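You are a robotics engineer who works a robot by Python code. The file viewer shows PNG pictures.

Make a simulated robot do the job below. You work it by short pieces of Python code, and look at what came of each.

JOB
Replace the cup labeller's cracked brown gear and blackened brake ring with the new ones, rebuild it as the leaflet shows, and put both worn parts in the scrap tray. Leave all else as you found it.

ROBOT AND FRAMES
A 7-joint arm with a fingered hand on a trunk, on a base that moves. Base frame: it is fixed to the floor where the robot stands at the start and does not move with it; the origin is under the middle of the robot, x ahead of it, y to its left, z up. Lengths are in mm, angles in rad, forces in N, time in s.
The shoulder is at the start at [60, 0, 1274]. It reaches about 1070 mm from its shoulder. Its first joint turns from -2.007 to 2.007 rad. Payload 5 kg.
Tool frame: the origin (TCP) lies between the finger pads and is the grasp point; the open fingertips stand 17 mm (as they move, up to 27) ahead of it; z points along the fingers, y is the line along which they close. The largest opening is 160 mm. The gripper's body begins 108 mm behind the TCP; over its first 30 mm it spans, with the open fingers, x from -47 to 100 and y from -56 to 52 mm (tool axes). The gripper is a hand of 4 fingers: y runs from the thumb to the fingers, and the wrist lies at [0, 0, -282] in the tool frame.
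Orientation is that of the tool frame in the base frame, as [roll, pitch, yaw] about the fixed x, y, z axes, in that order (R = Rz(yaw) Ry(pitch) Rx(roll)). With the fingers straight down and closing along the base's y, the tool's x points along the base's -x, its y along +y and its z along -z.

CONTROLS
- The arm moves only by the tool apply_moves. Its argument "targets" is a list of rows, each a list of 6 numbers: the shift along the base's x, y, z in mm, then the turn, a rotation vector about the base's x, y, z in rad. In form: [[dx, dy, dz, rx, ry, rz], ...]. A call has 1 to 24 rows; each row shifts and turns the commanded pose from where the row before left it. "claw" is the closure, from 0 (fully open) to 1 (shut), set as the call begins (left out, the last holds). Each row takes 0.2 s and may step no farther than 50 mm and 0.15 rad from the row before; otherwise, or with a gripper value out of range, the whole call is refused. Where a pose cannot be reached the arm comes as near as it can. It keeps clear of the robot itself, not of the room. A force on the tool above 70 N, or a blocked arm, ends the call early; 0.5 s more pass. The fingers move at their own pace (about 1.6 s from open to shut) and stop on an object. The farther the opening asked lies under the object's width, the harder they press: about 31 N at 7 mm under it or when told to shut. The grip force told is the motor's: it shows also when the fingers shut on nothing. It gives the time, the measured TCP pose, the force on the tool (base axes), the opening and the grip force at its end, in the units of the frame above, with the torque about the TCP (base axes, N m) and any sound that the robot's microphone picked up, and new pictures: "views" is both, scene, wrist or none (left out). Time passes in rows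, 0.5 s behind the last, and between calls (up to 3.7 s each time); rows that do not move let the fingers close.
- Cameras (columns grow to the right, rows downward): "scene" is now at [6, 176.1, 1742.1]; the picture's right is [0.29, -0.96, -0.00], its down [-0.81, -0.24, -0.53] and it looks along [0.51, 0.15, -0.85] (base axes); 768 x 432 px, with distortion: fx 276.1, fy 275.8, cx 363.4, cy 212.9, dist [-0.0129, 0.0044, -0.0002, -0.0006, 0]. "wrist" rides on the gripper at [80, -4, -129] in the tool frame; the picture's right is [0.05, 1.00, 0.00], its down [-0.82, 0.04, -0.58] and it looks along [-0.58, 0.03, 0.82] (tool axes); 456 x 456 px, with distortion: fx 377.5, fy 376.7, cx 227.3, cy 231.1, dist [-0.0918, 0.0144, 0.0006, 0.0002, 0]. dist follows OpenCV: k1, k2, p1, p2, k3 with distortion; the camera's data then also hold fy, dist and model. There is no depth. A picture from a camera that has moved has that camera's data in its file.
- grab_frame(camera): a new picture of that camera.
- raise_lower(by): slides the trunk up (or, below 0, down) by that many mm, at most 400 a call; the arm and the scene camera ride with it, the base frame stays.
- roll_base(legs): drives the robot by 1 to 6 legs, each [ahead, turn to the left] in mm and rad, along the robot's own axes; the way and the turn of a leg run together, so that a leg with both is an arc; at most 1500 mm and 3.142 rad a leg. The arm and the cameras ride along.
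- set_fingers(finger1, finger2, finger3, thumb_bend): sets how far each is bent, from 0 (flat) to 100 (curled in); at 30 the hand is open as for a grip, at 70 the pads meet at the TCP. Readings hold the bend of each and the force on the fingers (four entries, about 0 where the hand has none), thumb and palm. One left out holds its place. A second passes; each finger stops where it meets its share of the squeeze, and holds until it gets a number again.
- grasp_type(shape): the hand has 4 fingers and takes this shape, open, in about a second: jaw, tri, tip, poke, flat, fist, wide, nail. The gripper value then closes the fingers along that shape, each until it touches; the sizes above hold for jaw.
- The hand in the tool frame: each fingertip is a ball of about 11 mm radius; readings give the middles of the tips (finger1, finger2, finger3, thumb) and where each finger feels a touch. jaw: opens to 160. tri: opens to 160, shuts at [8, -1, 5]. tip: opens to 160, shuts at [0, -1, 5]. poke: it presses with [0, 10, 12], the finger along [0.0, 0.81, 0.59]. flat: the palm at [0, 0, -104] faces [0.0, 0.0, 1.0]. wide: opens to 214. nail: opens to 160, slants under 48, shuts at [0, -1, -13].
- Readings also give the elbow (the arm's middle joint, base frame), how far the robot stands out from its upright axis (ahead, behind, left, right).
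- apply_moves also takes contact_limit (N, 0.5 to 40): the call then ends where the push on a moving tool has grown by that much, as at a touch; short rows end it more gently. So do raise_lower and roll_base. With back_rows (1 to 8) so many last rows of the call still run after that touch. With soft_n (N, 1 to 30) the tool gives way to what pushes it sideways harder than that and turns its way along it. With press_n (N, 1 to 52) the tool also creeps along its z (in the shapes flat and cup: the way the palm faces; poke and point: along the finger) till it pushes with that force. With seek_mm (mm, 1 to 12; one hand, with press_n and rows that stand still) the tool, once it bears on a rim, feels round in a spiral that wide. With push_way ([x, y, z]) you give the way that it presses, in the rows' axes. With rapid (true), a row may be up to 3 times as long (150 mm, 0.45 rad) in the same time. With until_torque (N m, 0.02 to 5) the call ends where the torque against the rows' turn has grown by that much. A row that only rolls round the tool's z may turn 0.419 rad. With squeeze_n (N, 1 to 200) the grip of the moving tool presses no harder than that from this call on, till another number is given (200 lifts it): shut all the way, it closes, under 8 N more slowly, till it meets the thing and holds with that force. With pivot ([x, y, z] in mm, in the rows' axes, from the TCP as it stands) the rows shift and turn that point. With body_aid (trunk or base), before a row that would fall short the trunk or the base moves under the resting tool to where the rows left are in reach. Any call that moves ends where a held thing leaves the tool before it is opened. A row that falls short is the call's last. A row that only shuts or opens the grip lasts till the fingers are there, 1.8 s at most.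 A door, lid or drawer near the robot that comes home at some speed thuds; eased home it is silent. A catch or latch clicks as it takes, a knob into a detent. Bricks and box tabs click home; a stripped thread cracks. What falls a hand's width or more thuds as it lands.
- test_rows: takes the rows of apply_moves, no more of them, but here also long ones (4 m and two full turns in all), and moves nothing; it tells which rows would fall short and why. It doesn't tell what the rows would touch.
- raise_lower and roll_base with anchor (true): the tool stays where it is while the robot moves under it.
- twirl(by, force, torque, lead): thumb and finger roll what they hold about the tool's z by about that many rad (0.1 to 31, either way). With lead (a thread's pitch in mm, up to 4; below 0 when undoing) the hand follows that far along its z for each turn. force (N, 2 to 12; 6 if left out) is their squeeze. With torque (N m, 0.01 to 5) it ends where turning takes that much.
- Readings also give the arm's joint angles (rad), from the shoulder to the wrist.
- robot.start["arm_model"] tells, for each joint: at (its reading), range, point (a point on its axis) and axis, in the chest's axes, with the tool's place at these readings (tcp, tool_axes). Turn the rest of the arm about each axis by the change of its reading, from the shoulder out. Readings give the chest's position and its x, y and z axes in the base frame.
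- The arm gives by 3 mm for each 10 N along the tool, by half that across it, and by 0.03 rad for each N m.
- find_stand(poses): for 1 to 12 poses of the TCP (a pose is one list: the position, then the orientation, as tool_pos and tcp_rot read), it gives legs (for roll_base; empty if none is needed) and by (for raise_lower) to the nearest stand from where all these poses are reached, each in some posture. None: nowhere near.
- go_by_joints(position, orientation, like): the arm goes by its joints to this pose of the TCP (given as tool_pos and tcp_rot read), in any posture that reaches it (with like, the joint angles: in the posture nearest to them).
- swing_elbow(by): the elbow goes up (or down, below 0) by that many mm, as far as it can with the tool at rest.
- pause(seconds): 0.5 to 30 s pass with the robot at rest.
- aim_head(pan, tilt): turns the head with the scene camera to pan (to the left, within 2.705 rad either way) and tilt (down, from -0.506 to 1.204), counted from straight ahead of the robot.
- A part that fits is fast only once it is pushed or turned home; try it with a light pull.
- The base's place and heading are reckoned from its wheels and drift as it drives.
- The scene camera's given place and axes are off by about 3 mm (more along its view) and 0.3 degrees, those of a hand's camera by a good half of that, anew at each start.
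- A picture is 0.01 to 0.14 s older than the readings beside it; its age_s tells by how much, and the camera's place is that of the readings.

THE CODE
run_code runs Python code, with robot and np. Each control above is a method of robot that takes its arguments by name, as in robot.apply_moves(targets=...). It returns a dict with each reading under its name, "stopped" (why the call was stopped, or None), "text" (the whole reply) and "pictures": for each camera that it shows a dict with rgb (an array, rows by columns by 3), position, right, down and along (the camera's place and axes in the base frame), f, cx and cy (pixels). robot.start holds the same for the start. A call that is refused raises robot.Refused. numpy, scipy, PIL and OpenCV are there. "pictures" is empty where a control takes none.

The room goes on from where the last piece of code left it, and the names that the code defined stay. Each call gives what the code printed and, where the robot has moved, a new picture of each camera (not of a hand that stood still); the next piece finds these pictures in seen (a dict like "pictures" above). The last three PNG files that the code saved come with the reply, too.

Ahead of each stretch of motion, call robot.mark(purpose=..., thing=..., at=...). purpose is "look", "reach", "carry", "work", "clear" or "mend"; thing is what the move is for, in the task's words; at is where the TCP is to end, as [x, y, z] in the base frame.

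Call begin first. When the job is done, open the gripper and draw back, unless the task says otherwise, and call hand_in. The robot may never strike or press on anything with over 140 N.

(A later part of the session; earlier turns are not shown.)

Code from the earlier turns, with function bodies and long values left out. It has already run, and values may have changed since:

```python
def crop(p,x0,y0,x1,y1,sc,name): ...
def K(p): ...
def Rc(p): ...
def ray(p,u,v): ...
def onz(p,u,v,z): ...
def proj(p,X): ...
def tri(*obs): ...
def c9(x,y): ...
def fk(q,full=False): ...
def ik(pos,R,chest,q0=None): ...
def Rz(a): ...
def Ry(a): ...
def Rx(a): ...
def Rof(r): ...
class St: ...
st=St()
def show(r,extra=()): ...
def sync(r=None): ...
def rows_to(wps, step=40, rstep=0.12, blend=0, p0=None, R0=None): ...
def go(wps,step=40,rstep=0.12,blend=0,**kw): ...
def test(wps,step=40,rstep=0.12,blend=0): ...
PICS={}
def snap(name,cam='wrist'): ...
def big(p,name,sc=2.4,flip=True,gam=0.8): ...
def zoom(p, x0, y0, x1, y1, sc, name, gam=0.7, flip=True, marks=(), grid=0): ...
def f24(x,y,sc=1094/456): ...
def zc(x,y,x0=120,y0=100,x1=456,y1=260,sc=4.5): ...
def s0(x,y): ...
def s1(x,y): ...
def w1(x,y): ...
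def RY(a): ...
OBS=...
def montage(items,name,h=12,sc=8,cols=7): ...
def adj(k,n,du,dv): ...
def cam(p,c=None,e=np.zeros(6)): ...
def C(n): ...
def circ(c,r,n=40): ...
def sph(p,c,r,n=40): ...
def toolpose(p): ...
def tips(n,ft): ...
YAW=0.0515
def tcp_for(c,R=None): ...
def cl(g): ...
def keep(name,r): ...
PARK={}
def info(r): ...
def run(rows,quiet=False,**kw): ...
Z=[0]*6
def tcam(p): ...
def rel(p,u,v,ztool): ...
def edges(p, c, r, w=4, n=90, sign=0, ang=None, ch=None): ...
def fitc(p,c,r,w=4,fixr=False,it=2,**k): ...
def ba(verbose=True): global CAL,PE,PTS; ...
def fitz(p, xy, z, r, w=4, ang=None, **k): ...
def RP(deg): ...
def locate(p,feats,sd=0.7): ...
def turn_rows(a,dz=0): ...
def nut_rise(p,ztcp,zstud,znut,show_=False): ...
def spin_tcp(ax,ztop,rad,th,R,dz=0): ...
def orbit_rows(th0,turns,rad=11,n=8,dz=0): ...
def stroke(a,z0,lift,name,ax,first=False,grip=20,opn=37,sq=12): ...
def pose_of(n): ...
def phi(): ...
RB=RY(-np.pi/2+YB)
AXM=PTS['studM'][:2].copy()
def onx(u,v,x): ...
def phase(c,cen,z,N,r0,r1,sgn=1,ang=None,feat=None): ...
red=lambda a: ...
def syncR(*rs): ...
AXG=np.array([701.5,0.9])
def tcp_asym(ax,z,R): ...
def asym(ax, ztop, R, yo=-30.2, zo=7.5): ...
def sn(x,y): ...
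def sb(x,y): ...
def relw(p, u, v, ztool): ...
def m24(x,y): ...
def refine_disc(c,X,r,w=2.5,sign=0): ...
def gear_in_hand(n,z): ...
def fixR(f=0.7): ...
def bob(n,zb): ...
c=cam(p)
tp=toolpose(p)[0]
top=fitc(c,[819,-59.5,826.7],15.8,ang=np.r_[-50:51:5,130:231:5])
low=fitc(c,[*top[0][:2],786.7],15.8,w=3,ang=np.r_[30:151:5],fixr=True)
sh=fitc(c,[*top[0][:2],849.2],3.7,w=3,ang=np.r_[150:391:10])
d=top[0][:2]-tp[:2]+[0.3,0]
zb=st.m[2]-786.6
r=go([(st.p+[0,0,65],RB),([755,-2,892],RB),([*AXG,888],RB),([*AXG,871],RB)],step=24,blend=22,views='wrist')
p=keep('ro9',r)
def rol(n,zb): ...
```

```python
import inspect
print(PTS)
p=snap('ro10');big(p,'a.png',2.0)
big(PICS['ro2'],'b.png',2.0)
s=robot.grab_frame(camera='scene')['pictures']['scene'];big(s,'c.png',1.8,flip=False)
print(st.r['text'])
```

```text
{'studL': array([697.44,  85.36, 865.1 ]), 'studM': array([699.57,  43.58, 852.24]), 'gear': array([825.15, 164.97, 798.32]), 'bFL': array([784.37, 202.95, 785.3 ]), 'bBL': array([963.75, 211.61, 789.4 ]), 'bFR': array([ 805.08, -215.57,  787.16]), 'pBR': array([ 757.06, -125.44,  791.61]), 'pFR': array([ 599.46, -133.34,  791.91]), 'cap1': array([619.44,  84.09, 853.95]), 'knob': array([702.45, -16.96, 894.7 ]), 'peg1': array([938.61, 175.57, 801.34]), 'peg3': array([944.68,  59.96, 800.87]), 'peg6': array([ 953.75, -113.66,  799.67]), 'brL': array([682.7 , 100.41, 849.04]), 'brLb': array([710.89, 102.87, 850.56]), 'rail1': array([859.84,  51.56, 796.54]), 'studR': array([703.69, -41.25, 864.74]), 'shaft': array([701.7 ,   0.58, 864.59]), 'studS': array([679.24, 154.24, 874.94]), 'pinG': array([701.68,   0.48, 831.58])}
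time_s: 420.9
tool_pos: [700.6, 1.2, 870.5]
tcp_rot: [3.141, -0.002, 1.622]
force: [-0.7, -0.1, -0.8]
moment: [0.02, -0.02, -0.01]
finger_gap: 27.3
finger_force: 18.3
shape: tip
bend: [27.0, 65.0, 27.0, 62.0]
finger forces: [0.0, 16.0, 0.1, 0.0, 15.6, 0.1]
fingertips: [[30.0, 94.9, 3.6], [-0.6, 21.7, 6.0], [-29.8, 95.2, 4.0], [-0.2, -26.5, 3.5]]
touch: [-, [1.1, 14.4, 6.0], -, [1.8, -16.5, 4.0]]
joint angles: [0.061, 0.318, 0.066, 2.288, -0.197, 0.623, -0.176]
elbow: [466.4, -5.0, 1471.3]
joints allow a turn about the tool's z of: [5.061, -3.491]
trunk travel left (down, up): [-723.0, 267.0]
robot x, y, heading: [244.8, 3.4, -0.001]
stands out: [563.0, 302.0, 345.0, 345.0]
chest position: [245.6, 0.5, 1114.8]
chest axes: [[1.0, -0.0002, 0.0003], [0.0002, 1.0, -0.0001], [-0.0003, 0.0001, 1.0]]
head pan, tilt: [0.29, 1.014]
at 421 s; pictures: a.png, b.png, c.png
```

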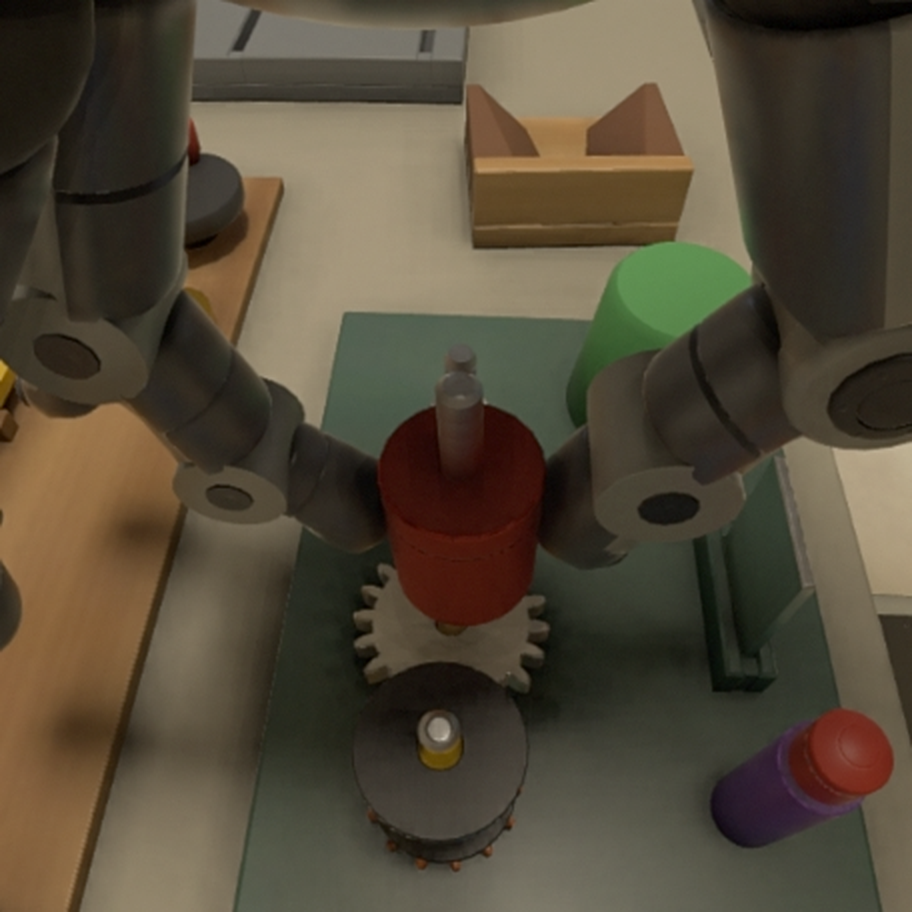

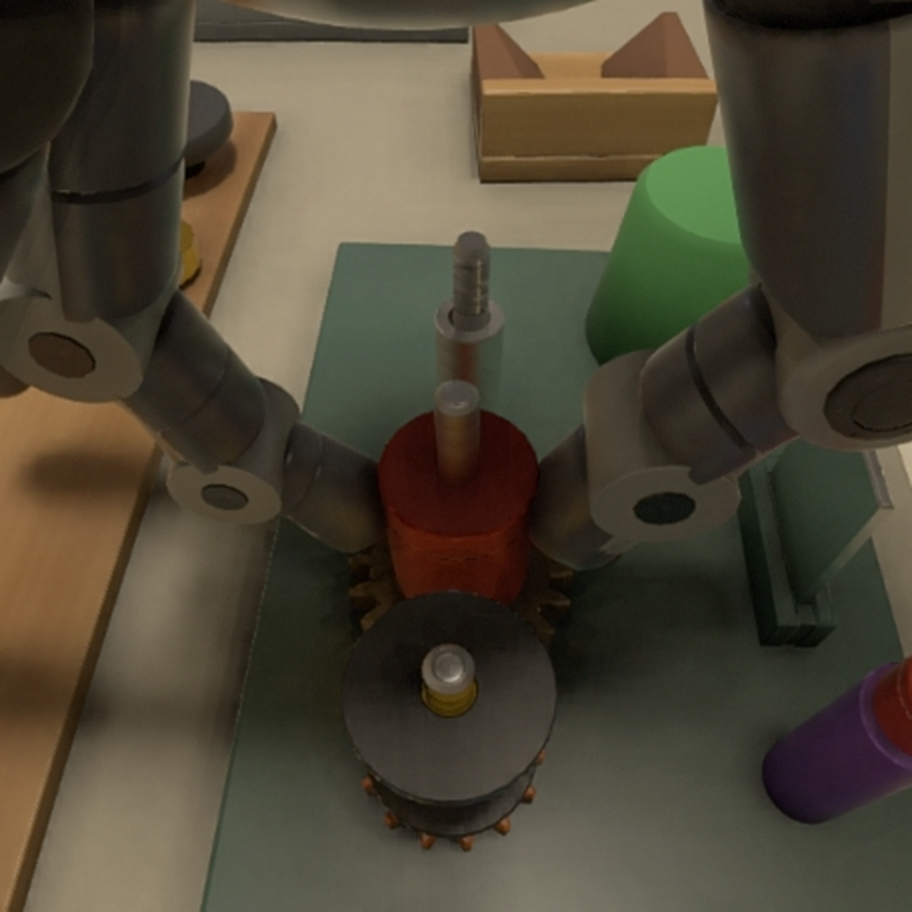

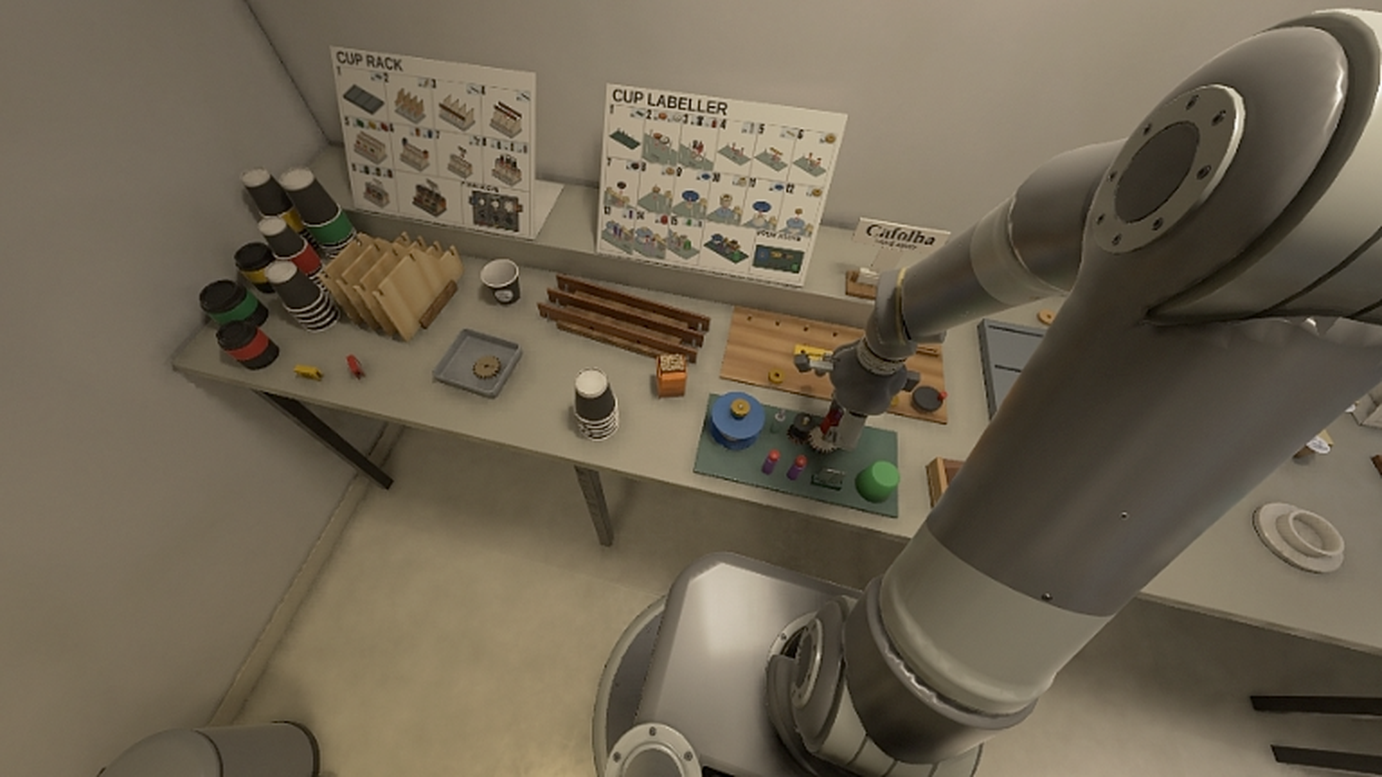

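```python
c,tp,res=locate(PICS['ro9'],{'studM':(235.6,90.8),'studR':(224.7,278.5),'pBR':(284,299.3)})
print(tp,res)
robot.mark(purpose='carry',thing='red roller',at=[703.6,0.5,831.5])
rows=[[2.1,-0.4,-3,0,0,0],[0,0,-3,0,0,0]]+[[0,0,-1.5,0,0,0]]*5+[[0,0,-4,0,0,0]]*5+[[0,0,-1.5,0,0,0]]*6
r=run(rows,contact_limit=3.5,views='wrist');keep('ro11',r);big(PICS['ro11'],'a.png',2.0)
print(st.p,st.m)
```

```text
[700.05   1.21 870.08] [ 0.1 -0.1  0.2 -0.1 -0.6  0.2]
t 425.1 pos [702.6, -1.0, 829.2] rot [3.139, -0.002, 1.622] F [-0.8, 0.0, 0.7] M [0.0, -0.06, 0.02] gap 27.3 gf 18.0 stop stopped in row 18: the force on the tool changed by as much as was asked; the commanded pose now lies on the row's line, as far along as the tool got
   q [0.056, 0.419, 0.056, 2.285, -0.18, 0.508, -0.136] ff [0.0, 16.3, 0.1, 0.1, 16.3, 0.0]
   | touch: [-, [1.0, 13.9, 6.3], -, [2.7, -16.9, 3.8]]
   | joints allow a turn about the tool's z of: [4.887, -3.491]
   | stopped in row 18: the force on the tool changed by as much as was asked; the commanded pose now lies on the row's line, as far along as the tool got
   tips [[30.0, 94.9, 3.6], [-0.6, 21.7, 6.0], [-29.8, 95.2, 4.0], [-0.2, -26.5, 3.5]] cmd [703.6   0.5 830.1]
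   campose [703.8  -0.4 831. ]
[703.6    0.5  830.09] [703.2   -0.71 830.09]
at 425 s; pictures: scene, wrist, a.png
```

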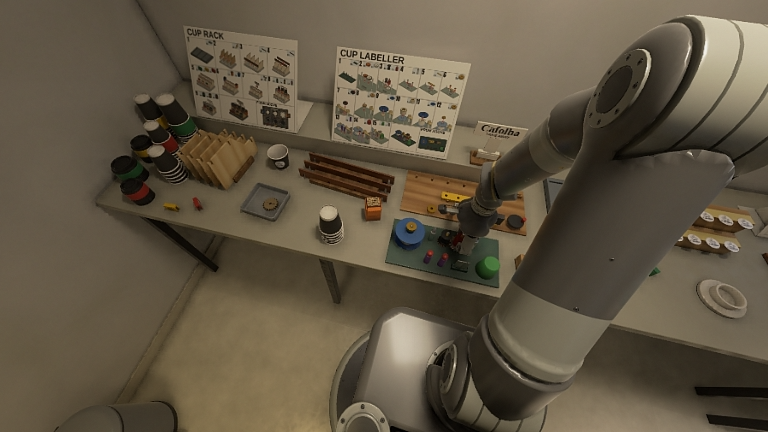

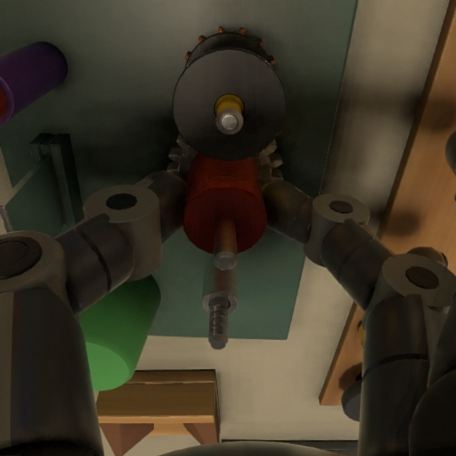

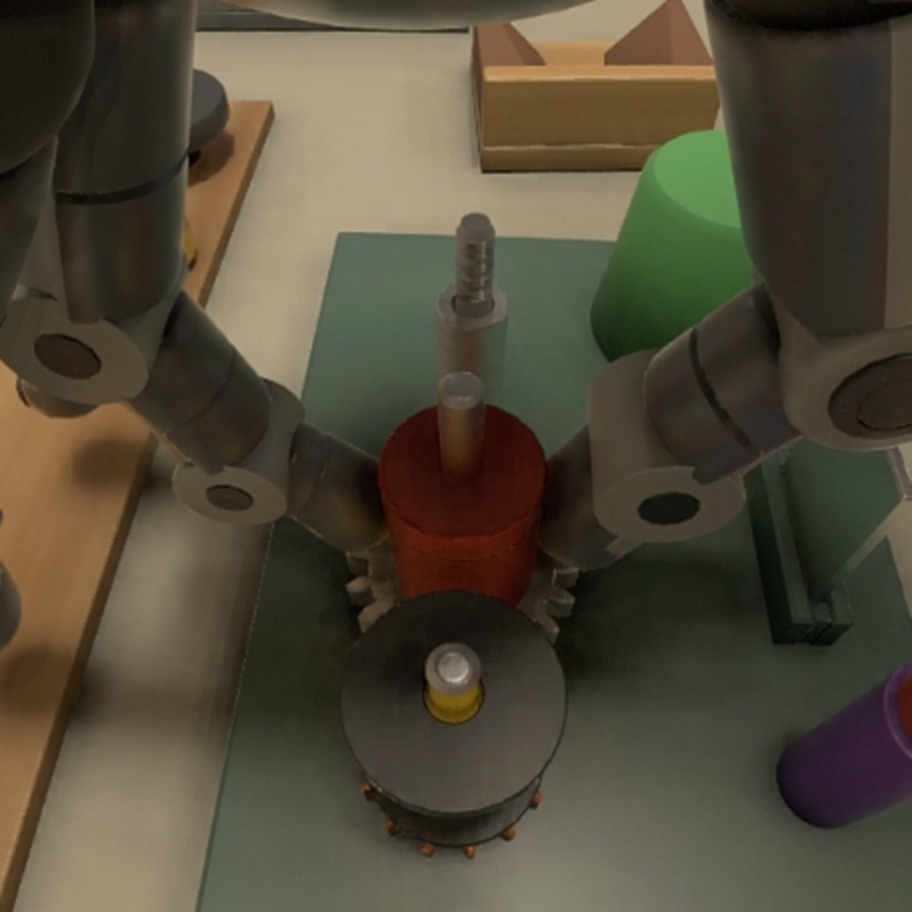

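```python
p=PICS['ro11']
zoom(p,190,230,270,370,6,'a.png',grid=10,flip=False)
zoom(p,190,80,270,170,6,'b.png',grid=10,flip=False)
zoom(p,250,310,320,360,8,'c.png',grid=10,flip=False)
print([ (k,v) for k,v in OBS.items() if k in('ro0','ro1','ro2')] if isinstance(OBS,dict) else OBS[-10:])
```

```text
[]
at 425 s; pictures: a.png, b.png, c.png
```

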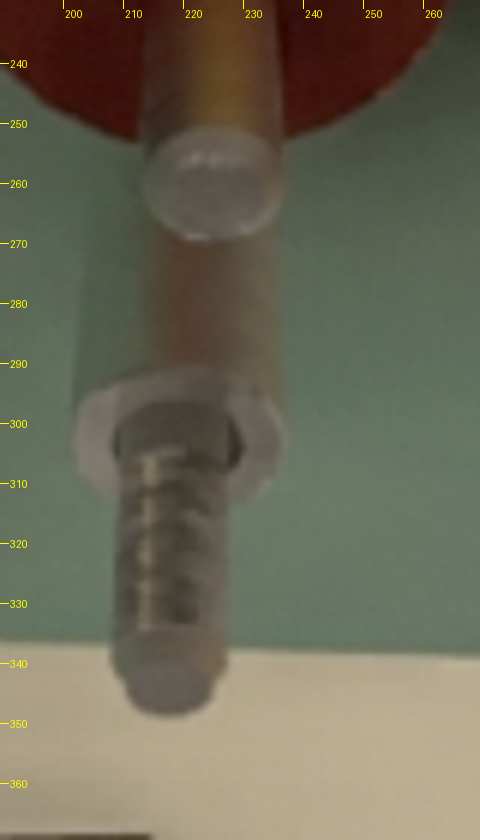

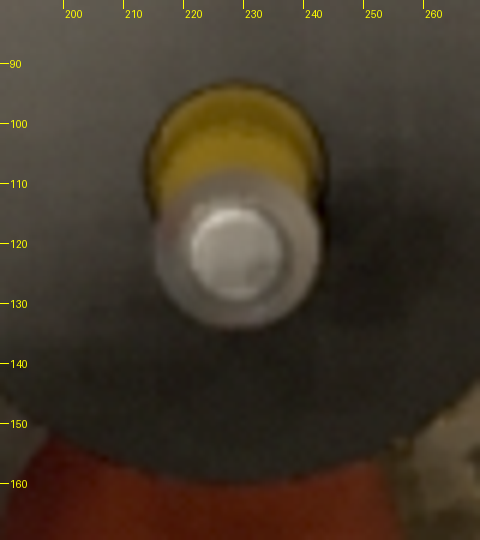

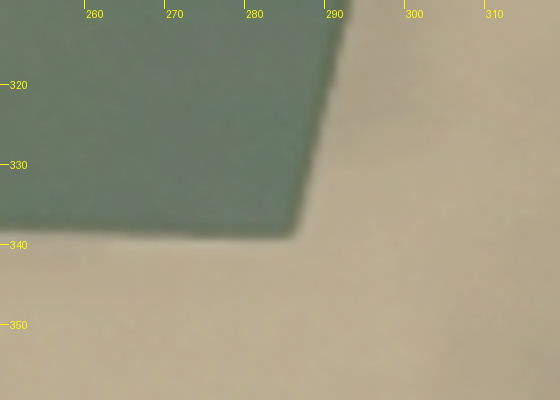

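```python
c,tp,res=locate(p,{'studM':(228.6,121.8),'studR':(217.6,344),'pBR':(286.5,339.3)})
print(tp,res,proj(c,PTS['shaft']),onz(c,224.7,262.3,864.6))
big(PICS['br2'],'a.png',2.0);big(PICS['br4'],'b.png',2.0);big(PICS['br5'],'c.png',2.0)
for k in ['br0','br1','br2','br3','br4','br5']: print(k,PICS[k]['tp'],toolpose(PICS[k])[0].round(1),PICS[k]['ft'])
```

```text
[702.97  -0.02 830.21] [ 0.2 -0.  -0.1  0.1 -0.3 -0.1] [222.11 262.78] [702.53   0.88 864.6 ]
br0 [701.2  27.7 878.3] [700.8  28.3 877.8] [[30.0, 32.8, 5.9], [-0.1, 33.7, 5.6], [-28.9, 33.2, 6.3], [0.7, -39.1, 3.9]]
br1 [701.2  27.1 853.3] [701.7  27.7 853.9] [[30.4, 30.8, 5.8], [-0.2, 30.3, 5.8], [-31.1, 30.3, 5.9], [-0.2, -32.0, 4.4]]
br2 [701.2  27.1 853.2] [701.6  27.7 853.9] [[29.6, 21.3, 6.1], [0.2, 20.9, 6.3], [-29.9, 20.2, 5.7], [-0.2, -24.7, 4.3]]
br3 [700.5  27.9 882.5] [700.   27.  882.4] [[29.6, 21.3, 6.1], [0.2, 20.9, 6.3], [-29.9, 20.2, 5.7], [-0.2, -24.7, 4.3]]
br4 [880.9   2.2 808.5] [879.5   2.9 809. ] [[29.6, 21.3, 6.1], [0.2, 20.9, 6.3], [-29.9, 20.2, 5.7], [-0.2, -24.7, 4.3]]
br5 [800.9  10.8 899.4] [799.6   9.4 900.6] [[30.2, 30.6, 6.2], [0.1, 30.8, 5.7], [-30.4, 30.9, 6.0], [0.2, -32.4, 4.0]]
at 425 s; pictures: a.png, b.png, c.png
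```

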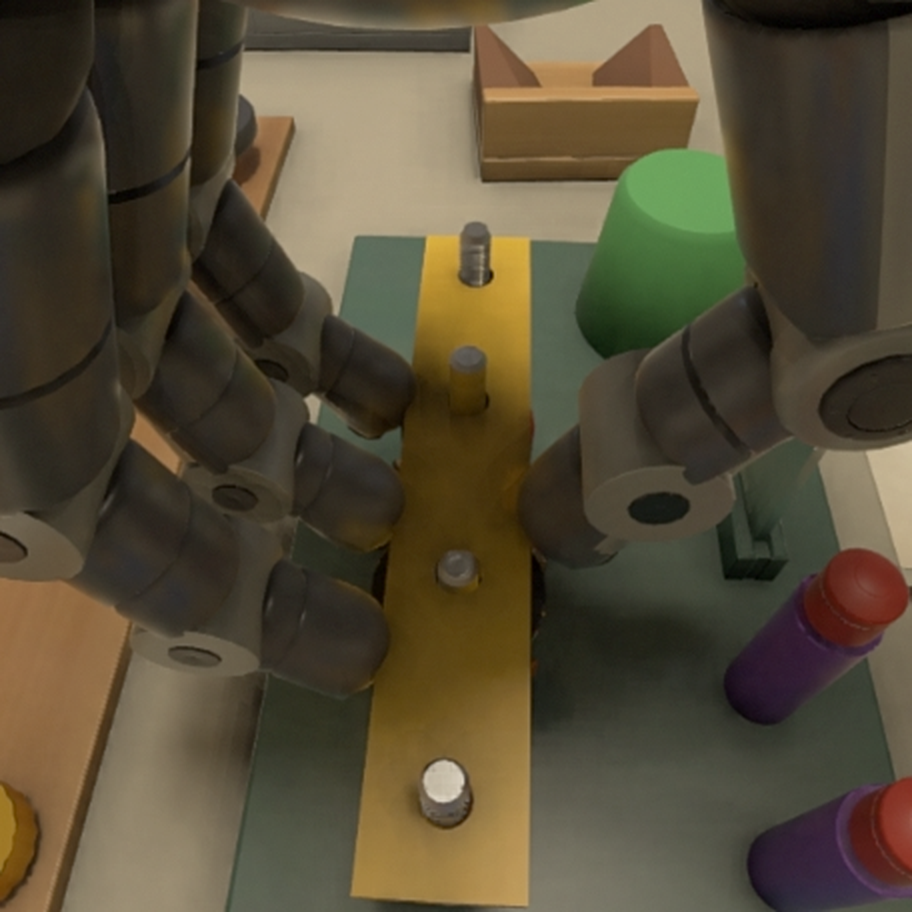

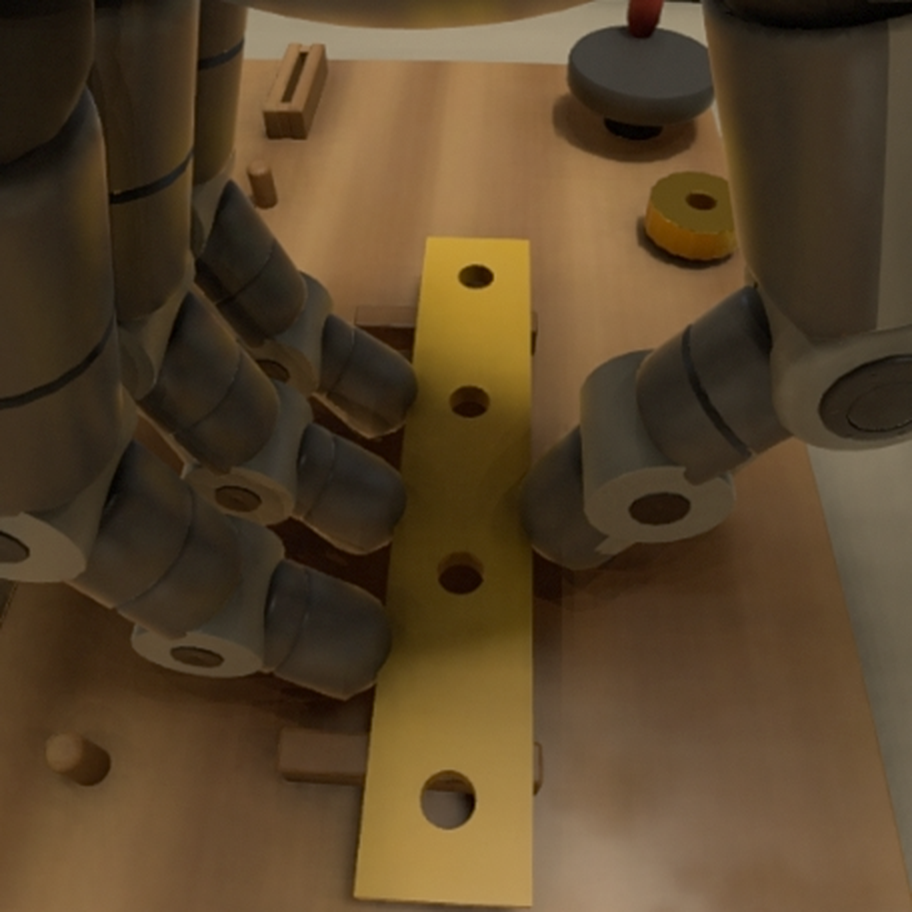

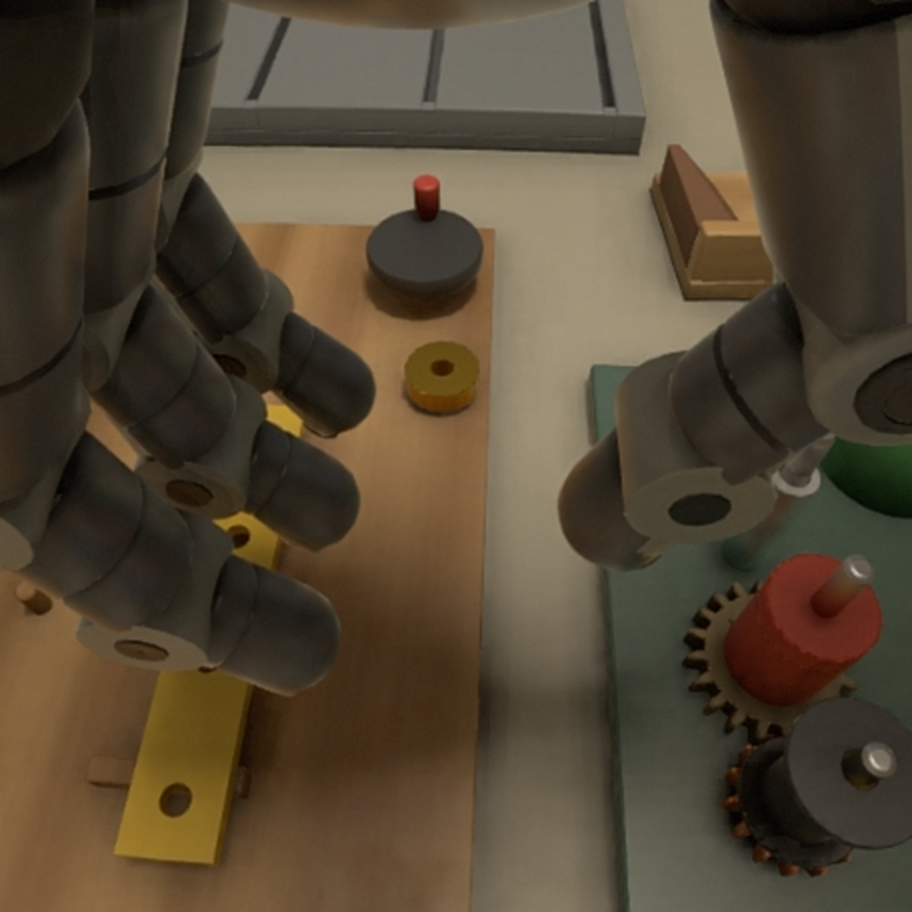

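```python
robot.mark(purpose='clear',thing='red roller',at=[703,0.5,890])
r=run([Z,[0,0,3,0,0,0],[0,0,14,0,0,0],[0,0,28,0,0,0],[0,0,15,0,0,0]],claw=cl(43),quiet=True);show(r)
robot.mark(purpose='reach',thing='bridge',at=[879.5,3.6,830])
r=robot.grasp_type(shape='jaw');st.r=r
r=go([((800,2,892),RB),((879.8,3.4,885),RB),((879.8,3.4,834),RB)],step=24,blend=40,claw=cl(42),views='wrist');keep('br6',r);big(PICS['br6'],'a.png',2.0)
```

```text
t 427.2 pos [703.7, -1.4, 890.9] rot [3.138, -0.002, 1.62] F [0.1, 0.5, 0.1] M [-0.01, -0.03, 0.0] gap 44.1 gf 0.2 stop None
   q [0.066, 0.274, 0.068, 2.272, -0.208, 0.688, -0.202] ff [0.0, 0.1, 0.0, 0.1, 0.0, 0.0]
   | joints allow a turn about the tool's z of: [5.061, -3.491]
t 430.9 pos [879.5, 3.6, 834.7] rot [-3.141, 0.0, 1.62] F [-0.3, -0.2, -0.1] M [-0.01, -0.01, -0.01] gap 44.1 gf 0.0 stop None
   q [0.035, 0.707, 0.051, 1.703, -0.271, 0.852, -0.234] ff [0.0, 0.2, 0.0, 0.0, 0.0, 0.0]
   | joints allow a turn about the tool's z of: [4.712, -3.316]
   tips [[29.8, 30.5, 6.0], [0.5, 30.7, 6.6], [-29.6, 31.1, 6.3], [-0.4, -35.0, 3.6]] cmd [879.8   3.4 834. ]
   campose [879.8   2.9 835. ]
at 431 s; pictures: scene, wrist, a.png
```

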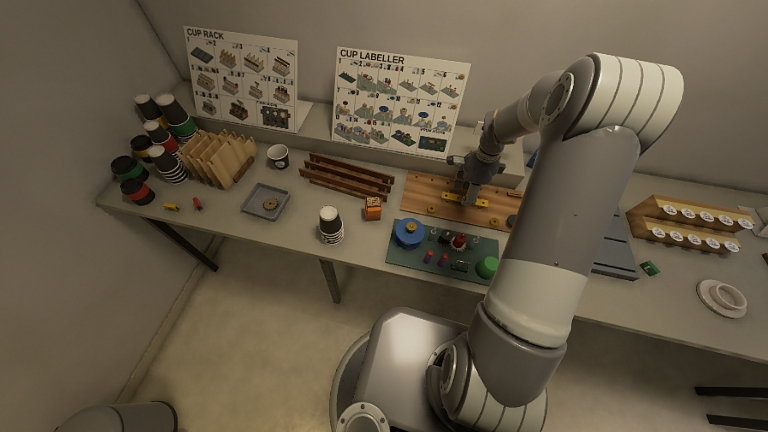

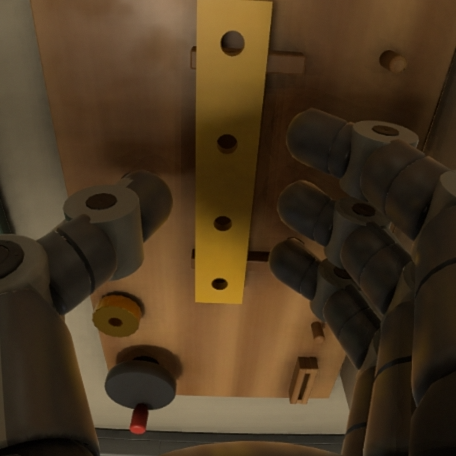

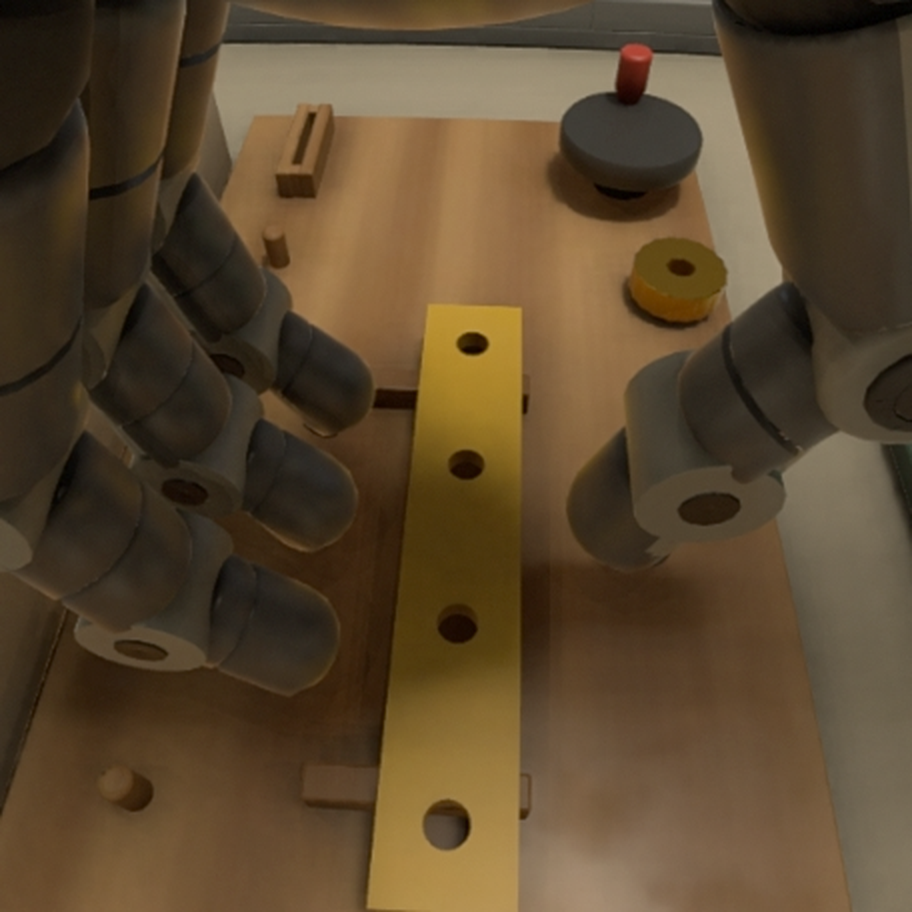

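```python
def m2(x,y): return (456-x/2-.5,456-y/2-.5)
c=cam(PICS['br6']);c4=cam(PICS['br4'])
for a,b in zip([(472,343),(466,465),(457,623),(446,825)],[(476,276),(469,402),(460,572),(448,799)]):
    print(onz(c,*m2(*a),804.7).round(1),onz(c4,*m2(*b),804.7).round(1), rel(PICS['br4'],*m2(*b),4.2).round(2))
```

```text
[882.8 -67.1 804.7] [882.  -66.5 804.7] [-69.14  -1.     4.2 ]
[880.6 -24.6 804.7] [880.  -24.3 804.7] [-26.99  -0.86   4.2 ]
[878.8  18.2 804.7] [877.9  18.2 804.7] [15.49 -0.82  4.2 ]
[876.8  60.4 804.7] [875.8  60.  804.7] [57.27 -0.81  4.2 ]
at 431 s; pictures: none, as the robot has not moved
```

```python
robot.mark(purpose='reach',thing='bridge',at=[880.4,3.0,808.8])
r=run([[0.6,-0.4,-12,0,0,0],[0,0,-9,0,0,0],[0,0,-4.3,0,0,0]],quiet=True);show(r)
r=run([Z],claw=cl(18),squeeze_n=20,views='wrist');keep('br7',r);big(PICS['br7'],'a.png',2.0)
```

```text
t 431.8 pos [880.0, 2.1, 807.9] rot [-3.14, 0.0, 1.62] F [0.0, 0.0, 0.0] M [0.0, 0.03, -0.01] gap 43.0 gf 0.0 stop None
   q [0.037, 0.754, 0.049, 1.7, -0.26, 0.803, -0.22] ff [0.0, 0.0, 0.0, 0.0, 0.1, 0.0]
   | joints allow a turn about the tool's z of: [4.538, -3.316]
t 432.9 pos [880.0, 2.2, 808.2] rot [-3.141, 0.0, 1.62] F [-0.1, 0.4, 0.8] M [0.02, 0.0, 0.0] gap 26.4 gf 20.2 stop None
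   q [0.037, 0.752, 0.049, 1.702, -0.26, 0.801, -0.218] ff [5.5, 5.6, 5.4, 0.0, 16.6, 0.1]
   | mean force: [0.21, -0.06, 0.04]
   | touch: [[29.8, 13.1, 5.3], [0.3, 14.0, 5.5], [-30.2, 13.8, 5.7], [0.1, -14.6, 5.2]]
   | joints allow a turn about the tool's z of: [4.538, -3.316]
   tips [[29.4, 22.6, 5.5], [0.5, 22.2, 5.1], [-30.1, 22.0, 6.4], [-0.3, -24.5, 2.6]] cmd [880.4   3.  808.7]
   campose [878.7   2.2 808.5]
at 433 s; pictures: scene, wrist, a.png
```

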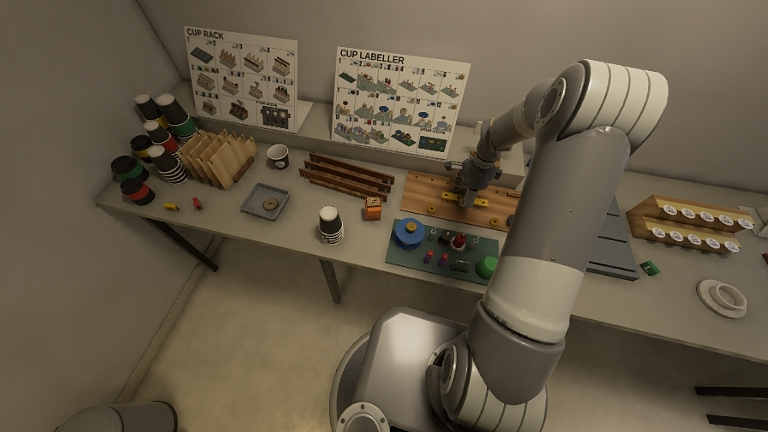

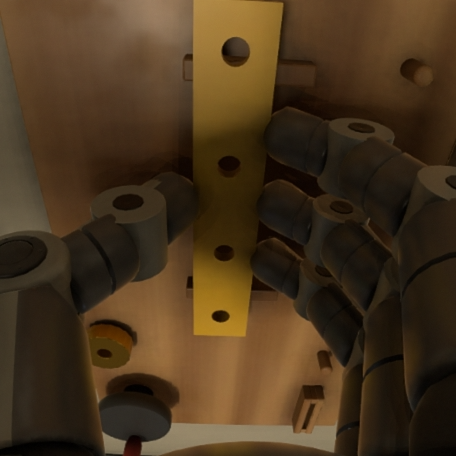

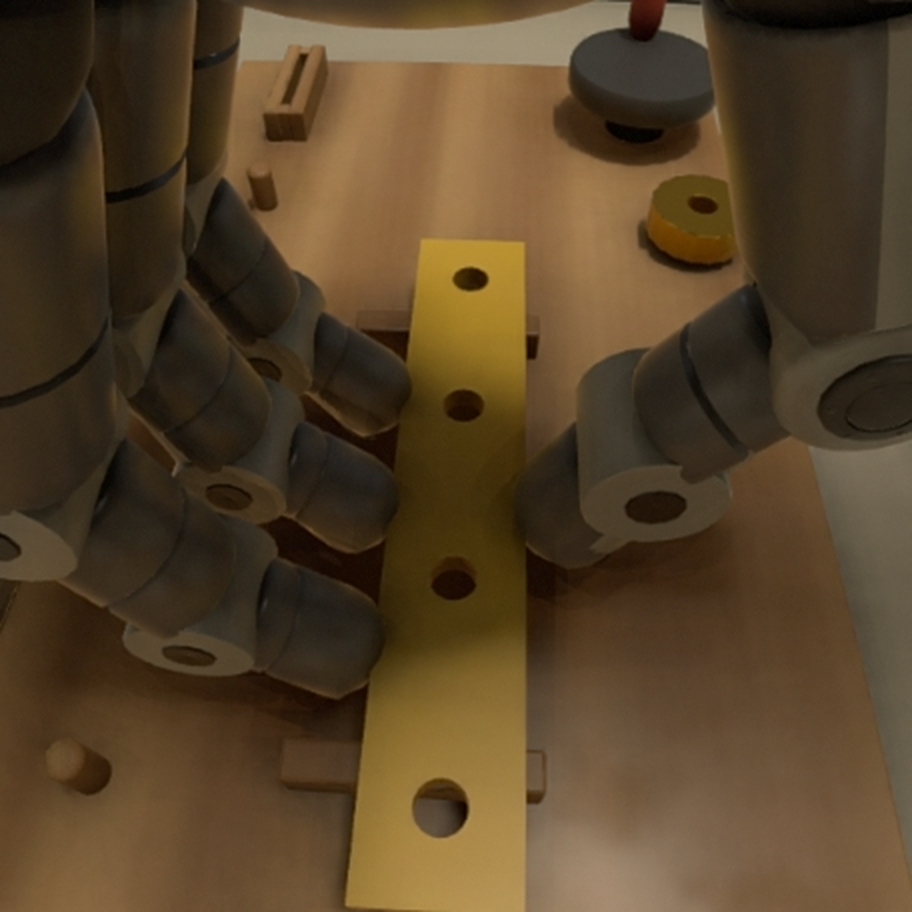

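```python
H=np.array([rel(PICS['br7'],*m2(*b),4.0) for b in [(470,279),(463,405),(453,578),(440,808)]]);print(H.round(2))
A=np.array([PTS['studR'][:2],PTS['shaft'][:2],PTS['studM'][:2],PTS['studL'][:2]])
T=(A-(H@RB.T)[:,:2]);print(T.round(2));t=T.mean(0)
robot.mark(purpose='carry',thing='bridge',at=[*t.round(1),853.3])
r=go([((880,3,893),RB),((t[0],t[1],897),RB),((t[0],t[1],882),RB)],step=28,blend=45,views='wrist');keep('br8',r);big(PICS['br8'],'a.png',2.0);big(PICS['br3'],'b.png',2.0)
```

```text
[[-67.69   0.51   4.  ]
 [-25.89   0.45   4.  ]
 [ 16.94   0.47   4.  ]
 [ 58.79   0.42   4.  ]]
[[699.84  26.33]
 [699.97  26.42]
 [699.94  26.64]
 [699.93  26.63]]
t 435.6 pos [698.9, 26.8, 881.5] rot [3.14, 0.0, 1.62] F [-0.5, 0.4, -0.4] M [0.01, -0.03, 0.01] gap 26.0 gf 20.4 stop None
   q [-0.002, 0.29, 0.068, 2.285, -0.204, 0.658, -0.122] ff [5.5, 5.7, 5.5, 0.1, 16.5, 0.0]
   | touch: [[29.7, 14.3, 6.4], [0.5, 13.8, 5.0], [-30.0, 14.0, 5.5], [-0.1, -14.7, 5.3]]
   | joints allow a turn about the tool's z of: [5.061, -3.491]
   tips [[29.4, 22.6, 5.5], [0.5, 22.2, 5.1], [-30.1, 22.0, 6.4], [-0.3, -24.5, 2.6]] cmd [699.9  26.5 882. ]
   campose [700.1  27.2 882.3]
at 436 s; pictures: scene, wrist, a.png, b.png
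```

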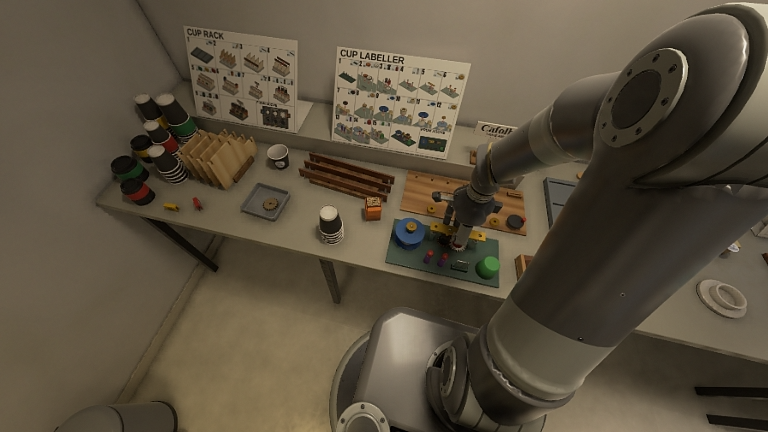

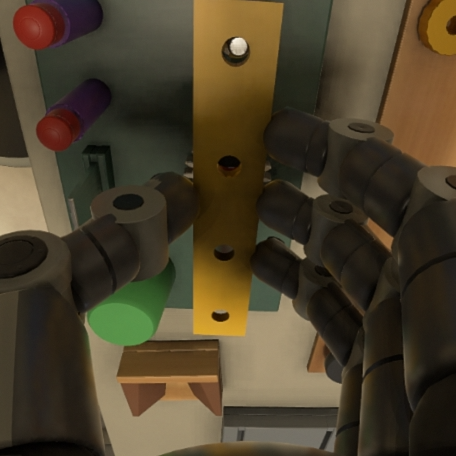

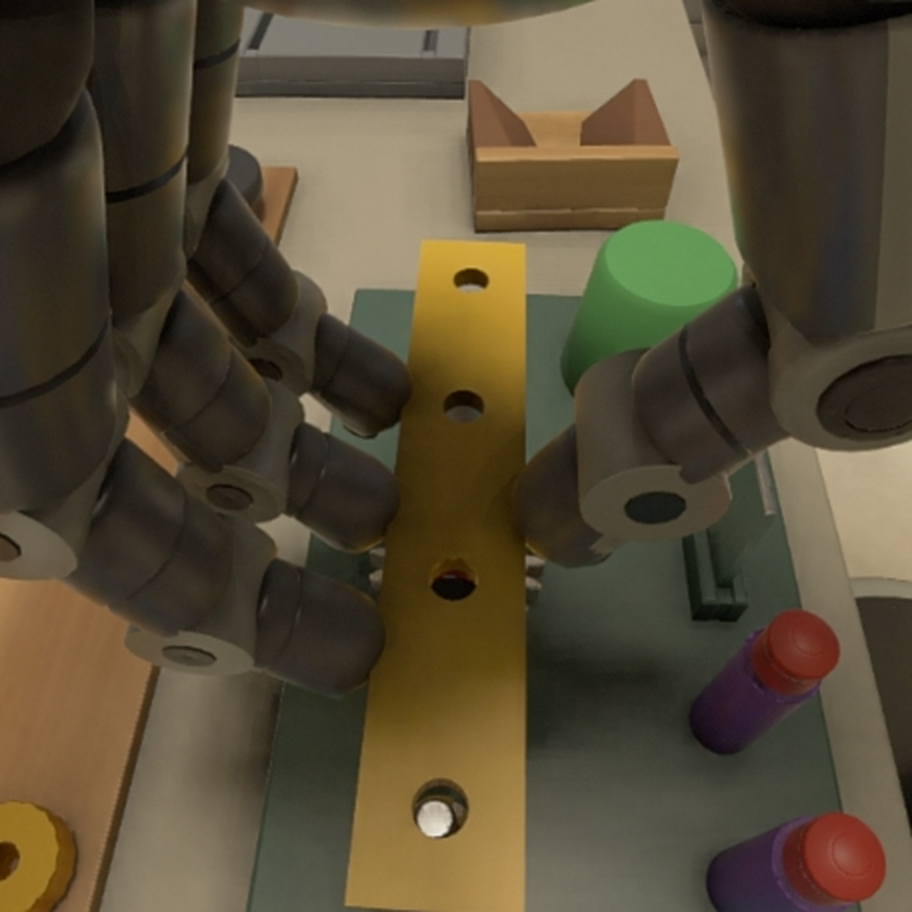

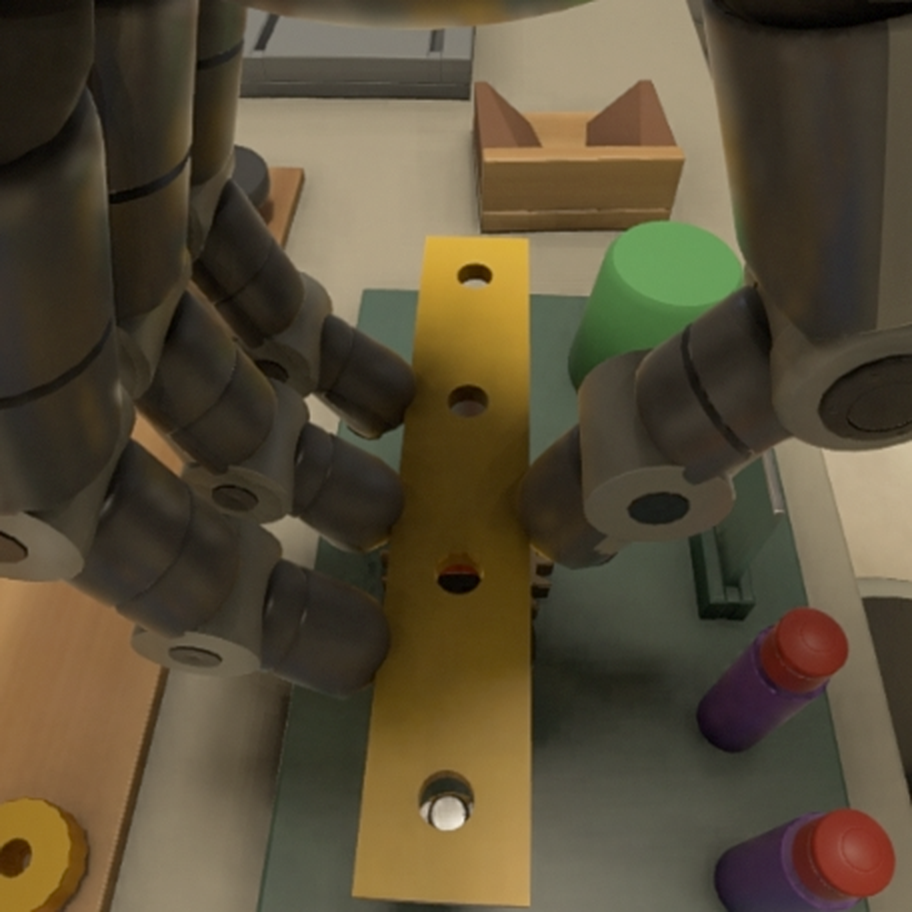

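```python
p=PICS['br8']
H=np.array([rel(p,*m2(*b),4.0) for b in [(471,280),(463.5,406),(453.5,579),(440,808)]]);print(H.round(2))
sL=rel(p,*m2(435,819),17.0);print(sL)
c,tp,res=locate(p,{'studL':m2(435,819),'pBR':m2(355,289.5),'cap1':m2(842,856)});print(tp,res)
d=RB@np.r_[(sL-H[3])[:2],0];print(d)
rows=[[float(d[0]),float(d[1]),-2,0,0,0]]+[[0,0,-1.5,0,0,0]]*5+[[0,0,-2.5,0,0,0]]*9+[[0,0,-1.0,0,0,0]]*2
r=run(rows,contact_limit=4,views='wrist');keep('br9',r);big(PICS['br9'],'a.png',2.0)
```

```text
[[-67.32   0.23   4.  ]
 [-25.61   0.33   4.  ]
 [ 17.15   0.36   4.  ]
 [ 58.79   0.42   4.  ]]
[58.6   1.57 17.  ]
[698.82  26.61 881.69] [ 0.2 -0.3 -0.4 -0.  -0.   0.3]
[ 1.16 -0.13  0.  ]
t 439.2 pos [700.9, 25.8, 853.0] rot [-3.141, 0.0, 1.62] F [0.1, -0.4, 2.3] M [-0.02, 0.01, -0.04] gap 26.1 gf 20.3 stop stopped in row 15: the force on the tool changed by as much as was asked; the commanded pose now lies on the row's line, as far along as the tool got
   q [-0.005, 0.36, 0.063, 2.285, -0.19, 0.576, -0.094] ff [5.6, 5.6, 5.6, 0.0, 17.3, 0.0]
   | touch: [[30.5, 14.3, 6.1], [0.0, 14.4, 5.8], [-29.7, 13.1, 5.9], [0.3, -13.9, 5.4]]
   | joints allow a turn about the tool's z of: [4.887, -3.665]
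   | stopped in row 15: the force on the tool changed by as much as was asked; the commanded pose now lies on the row's line, as far along as the tool got
   tips [[29.4, 22.6, 5.5], [0.5, 22.2, 5.1], [-30.1, 22.0, 6.4], [-0.3, -24.5, 2.6]] cmd [701.1  26.4 853.8]
   campose [699.8  25.9 854.6]
at 439 s; pictures: scene, wrist, a.png
```

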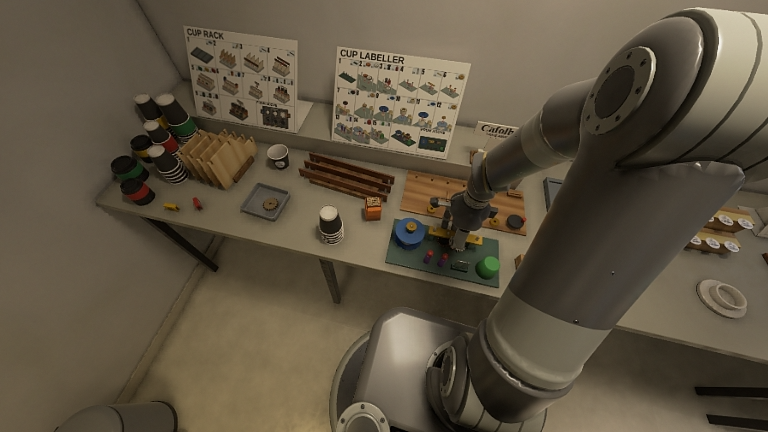

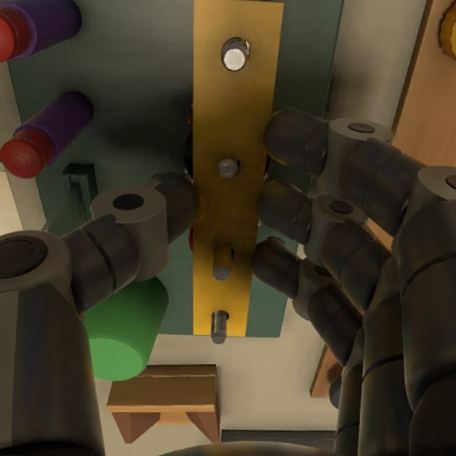

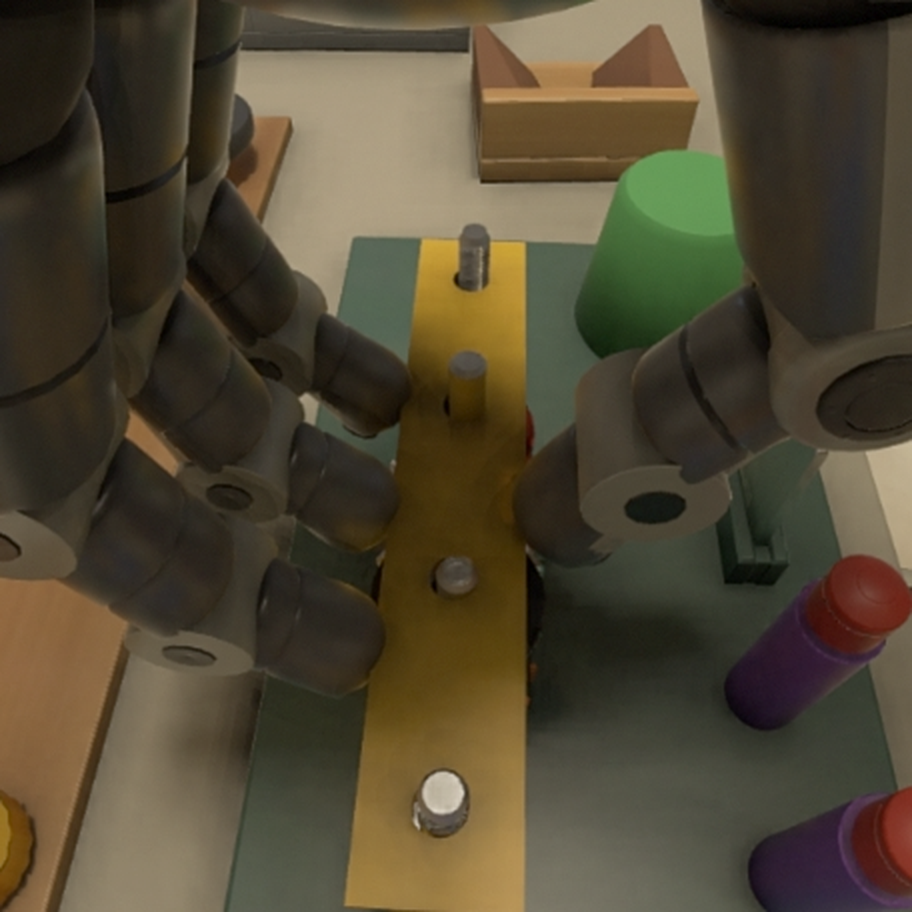

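```python
for k in [k for k in PICS if k.startswith(('nR','nL'))]:
    P=PICS[k];y=P['tR'][:,1]
    print(k,P['tp'],toolpose(P)[0].round(1),round(np.degrees(np.arctan2(y[1],y[0])-YAW)),P['ft'][1],P['ft'][3])
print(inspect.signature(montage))
big(PICS['nL14'],'a.png',2.0);big(PICS['nL16'],'b.png',2.0);big(PICS['nL17'],'c.png',2.0)
```

```text
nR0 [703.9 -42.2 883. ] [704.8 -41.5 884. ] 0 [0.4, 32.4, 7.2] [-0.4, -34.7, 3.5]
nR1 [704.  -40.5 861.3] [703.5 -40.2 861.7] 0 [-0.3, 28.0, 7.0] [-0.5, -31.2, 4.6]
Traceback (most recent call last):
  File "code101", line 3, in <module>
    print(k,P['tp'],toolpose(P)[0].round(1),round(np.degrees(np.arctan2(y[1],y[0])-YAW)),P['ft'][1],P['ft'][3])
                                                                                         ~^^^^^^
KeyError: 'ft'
at 439 s; pictures: none, as the robot has not moved
```

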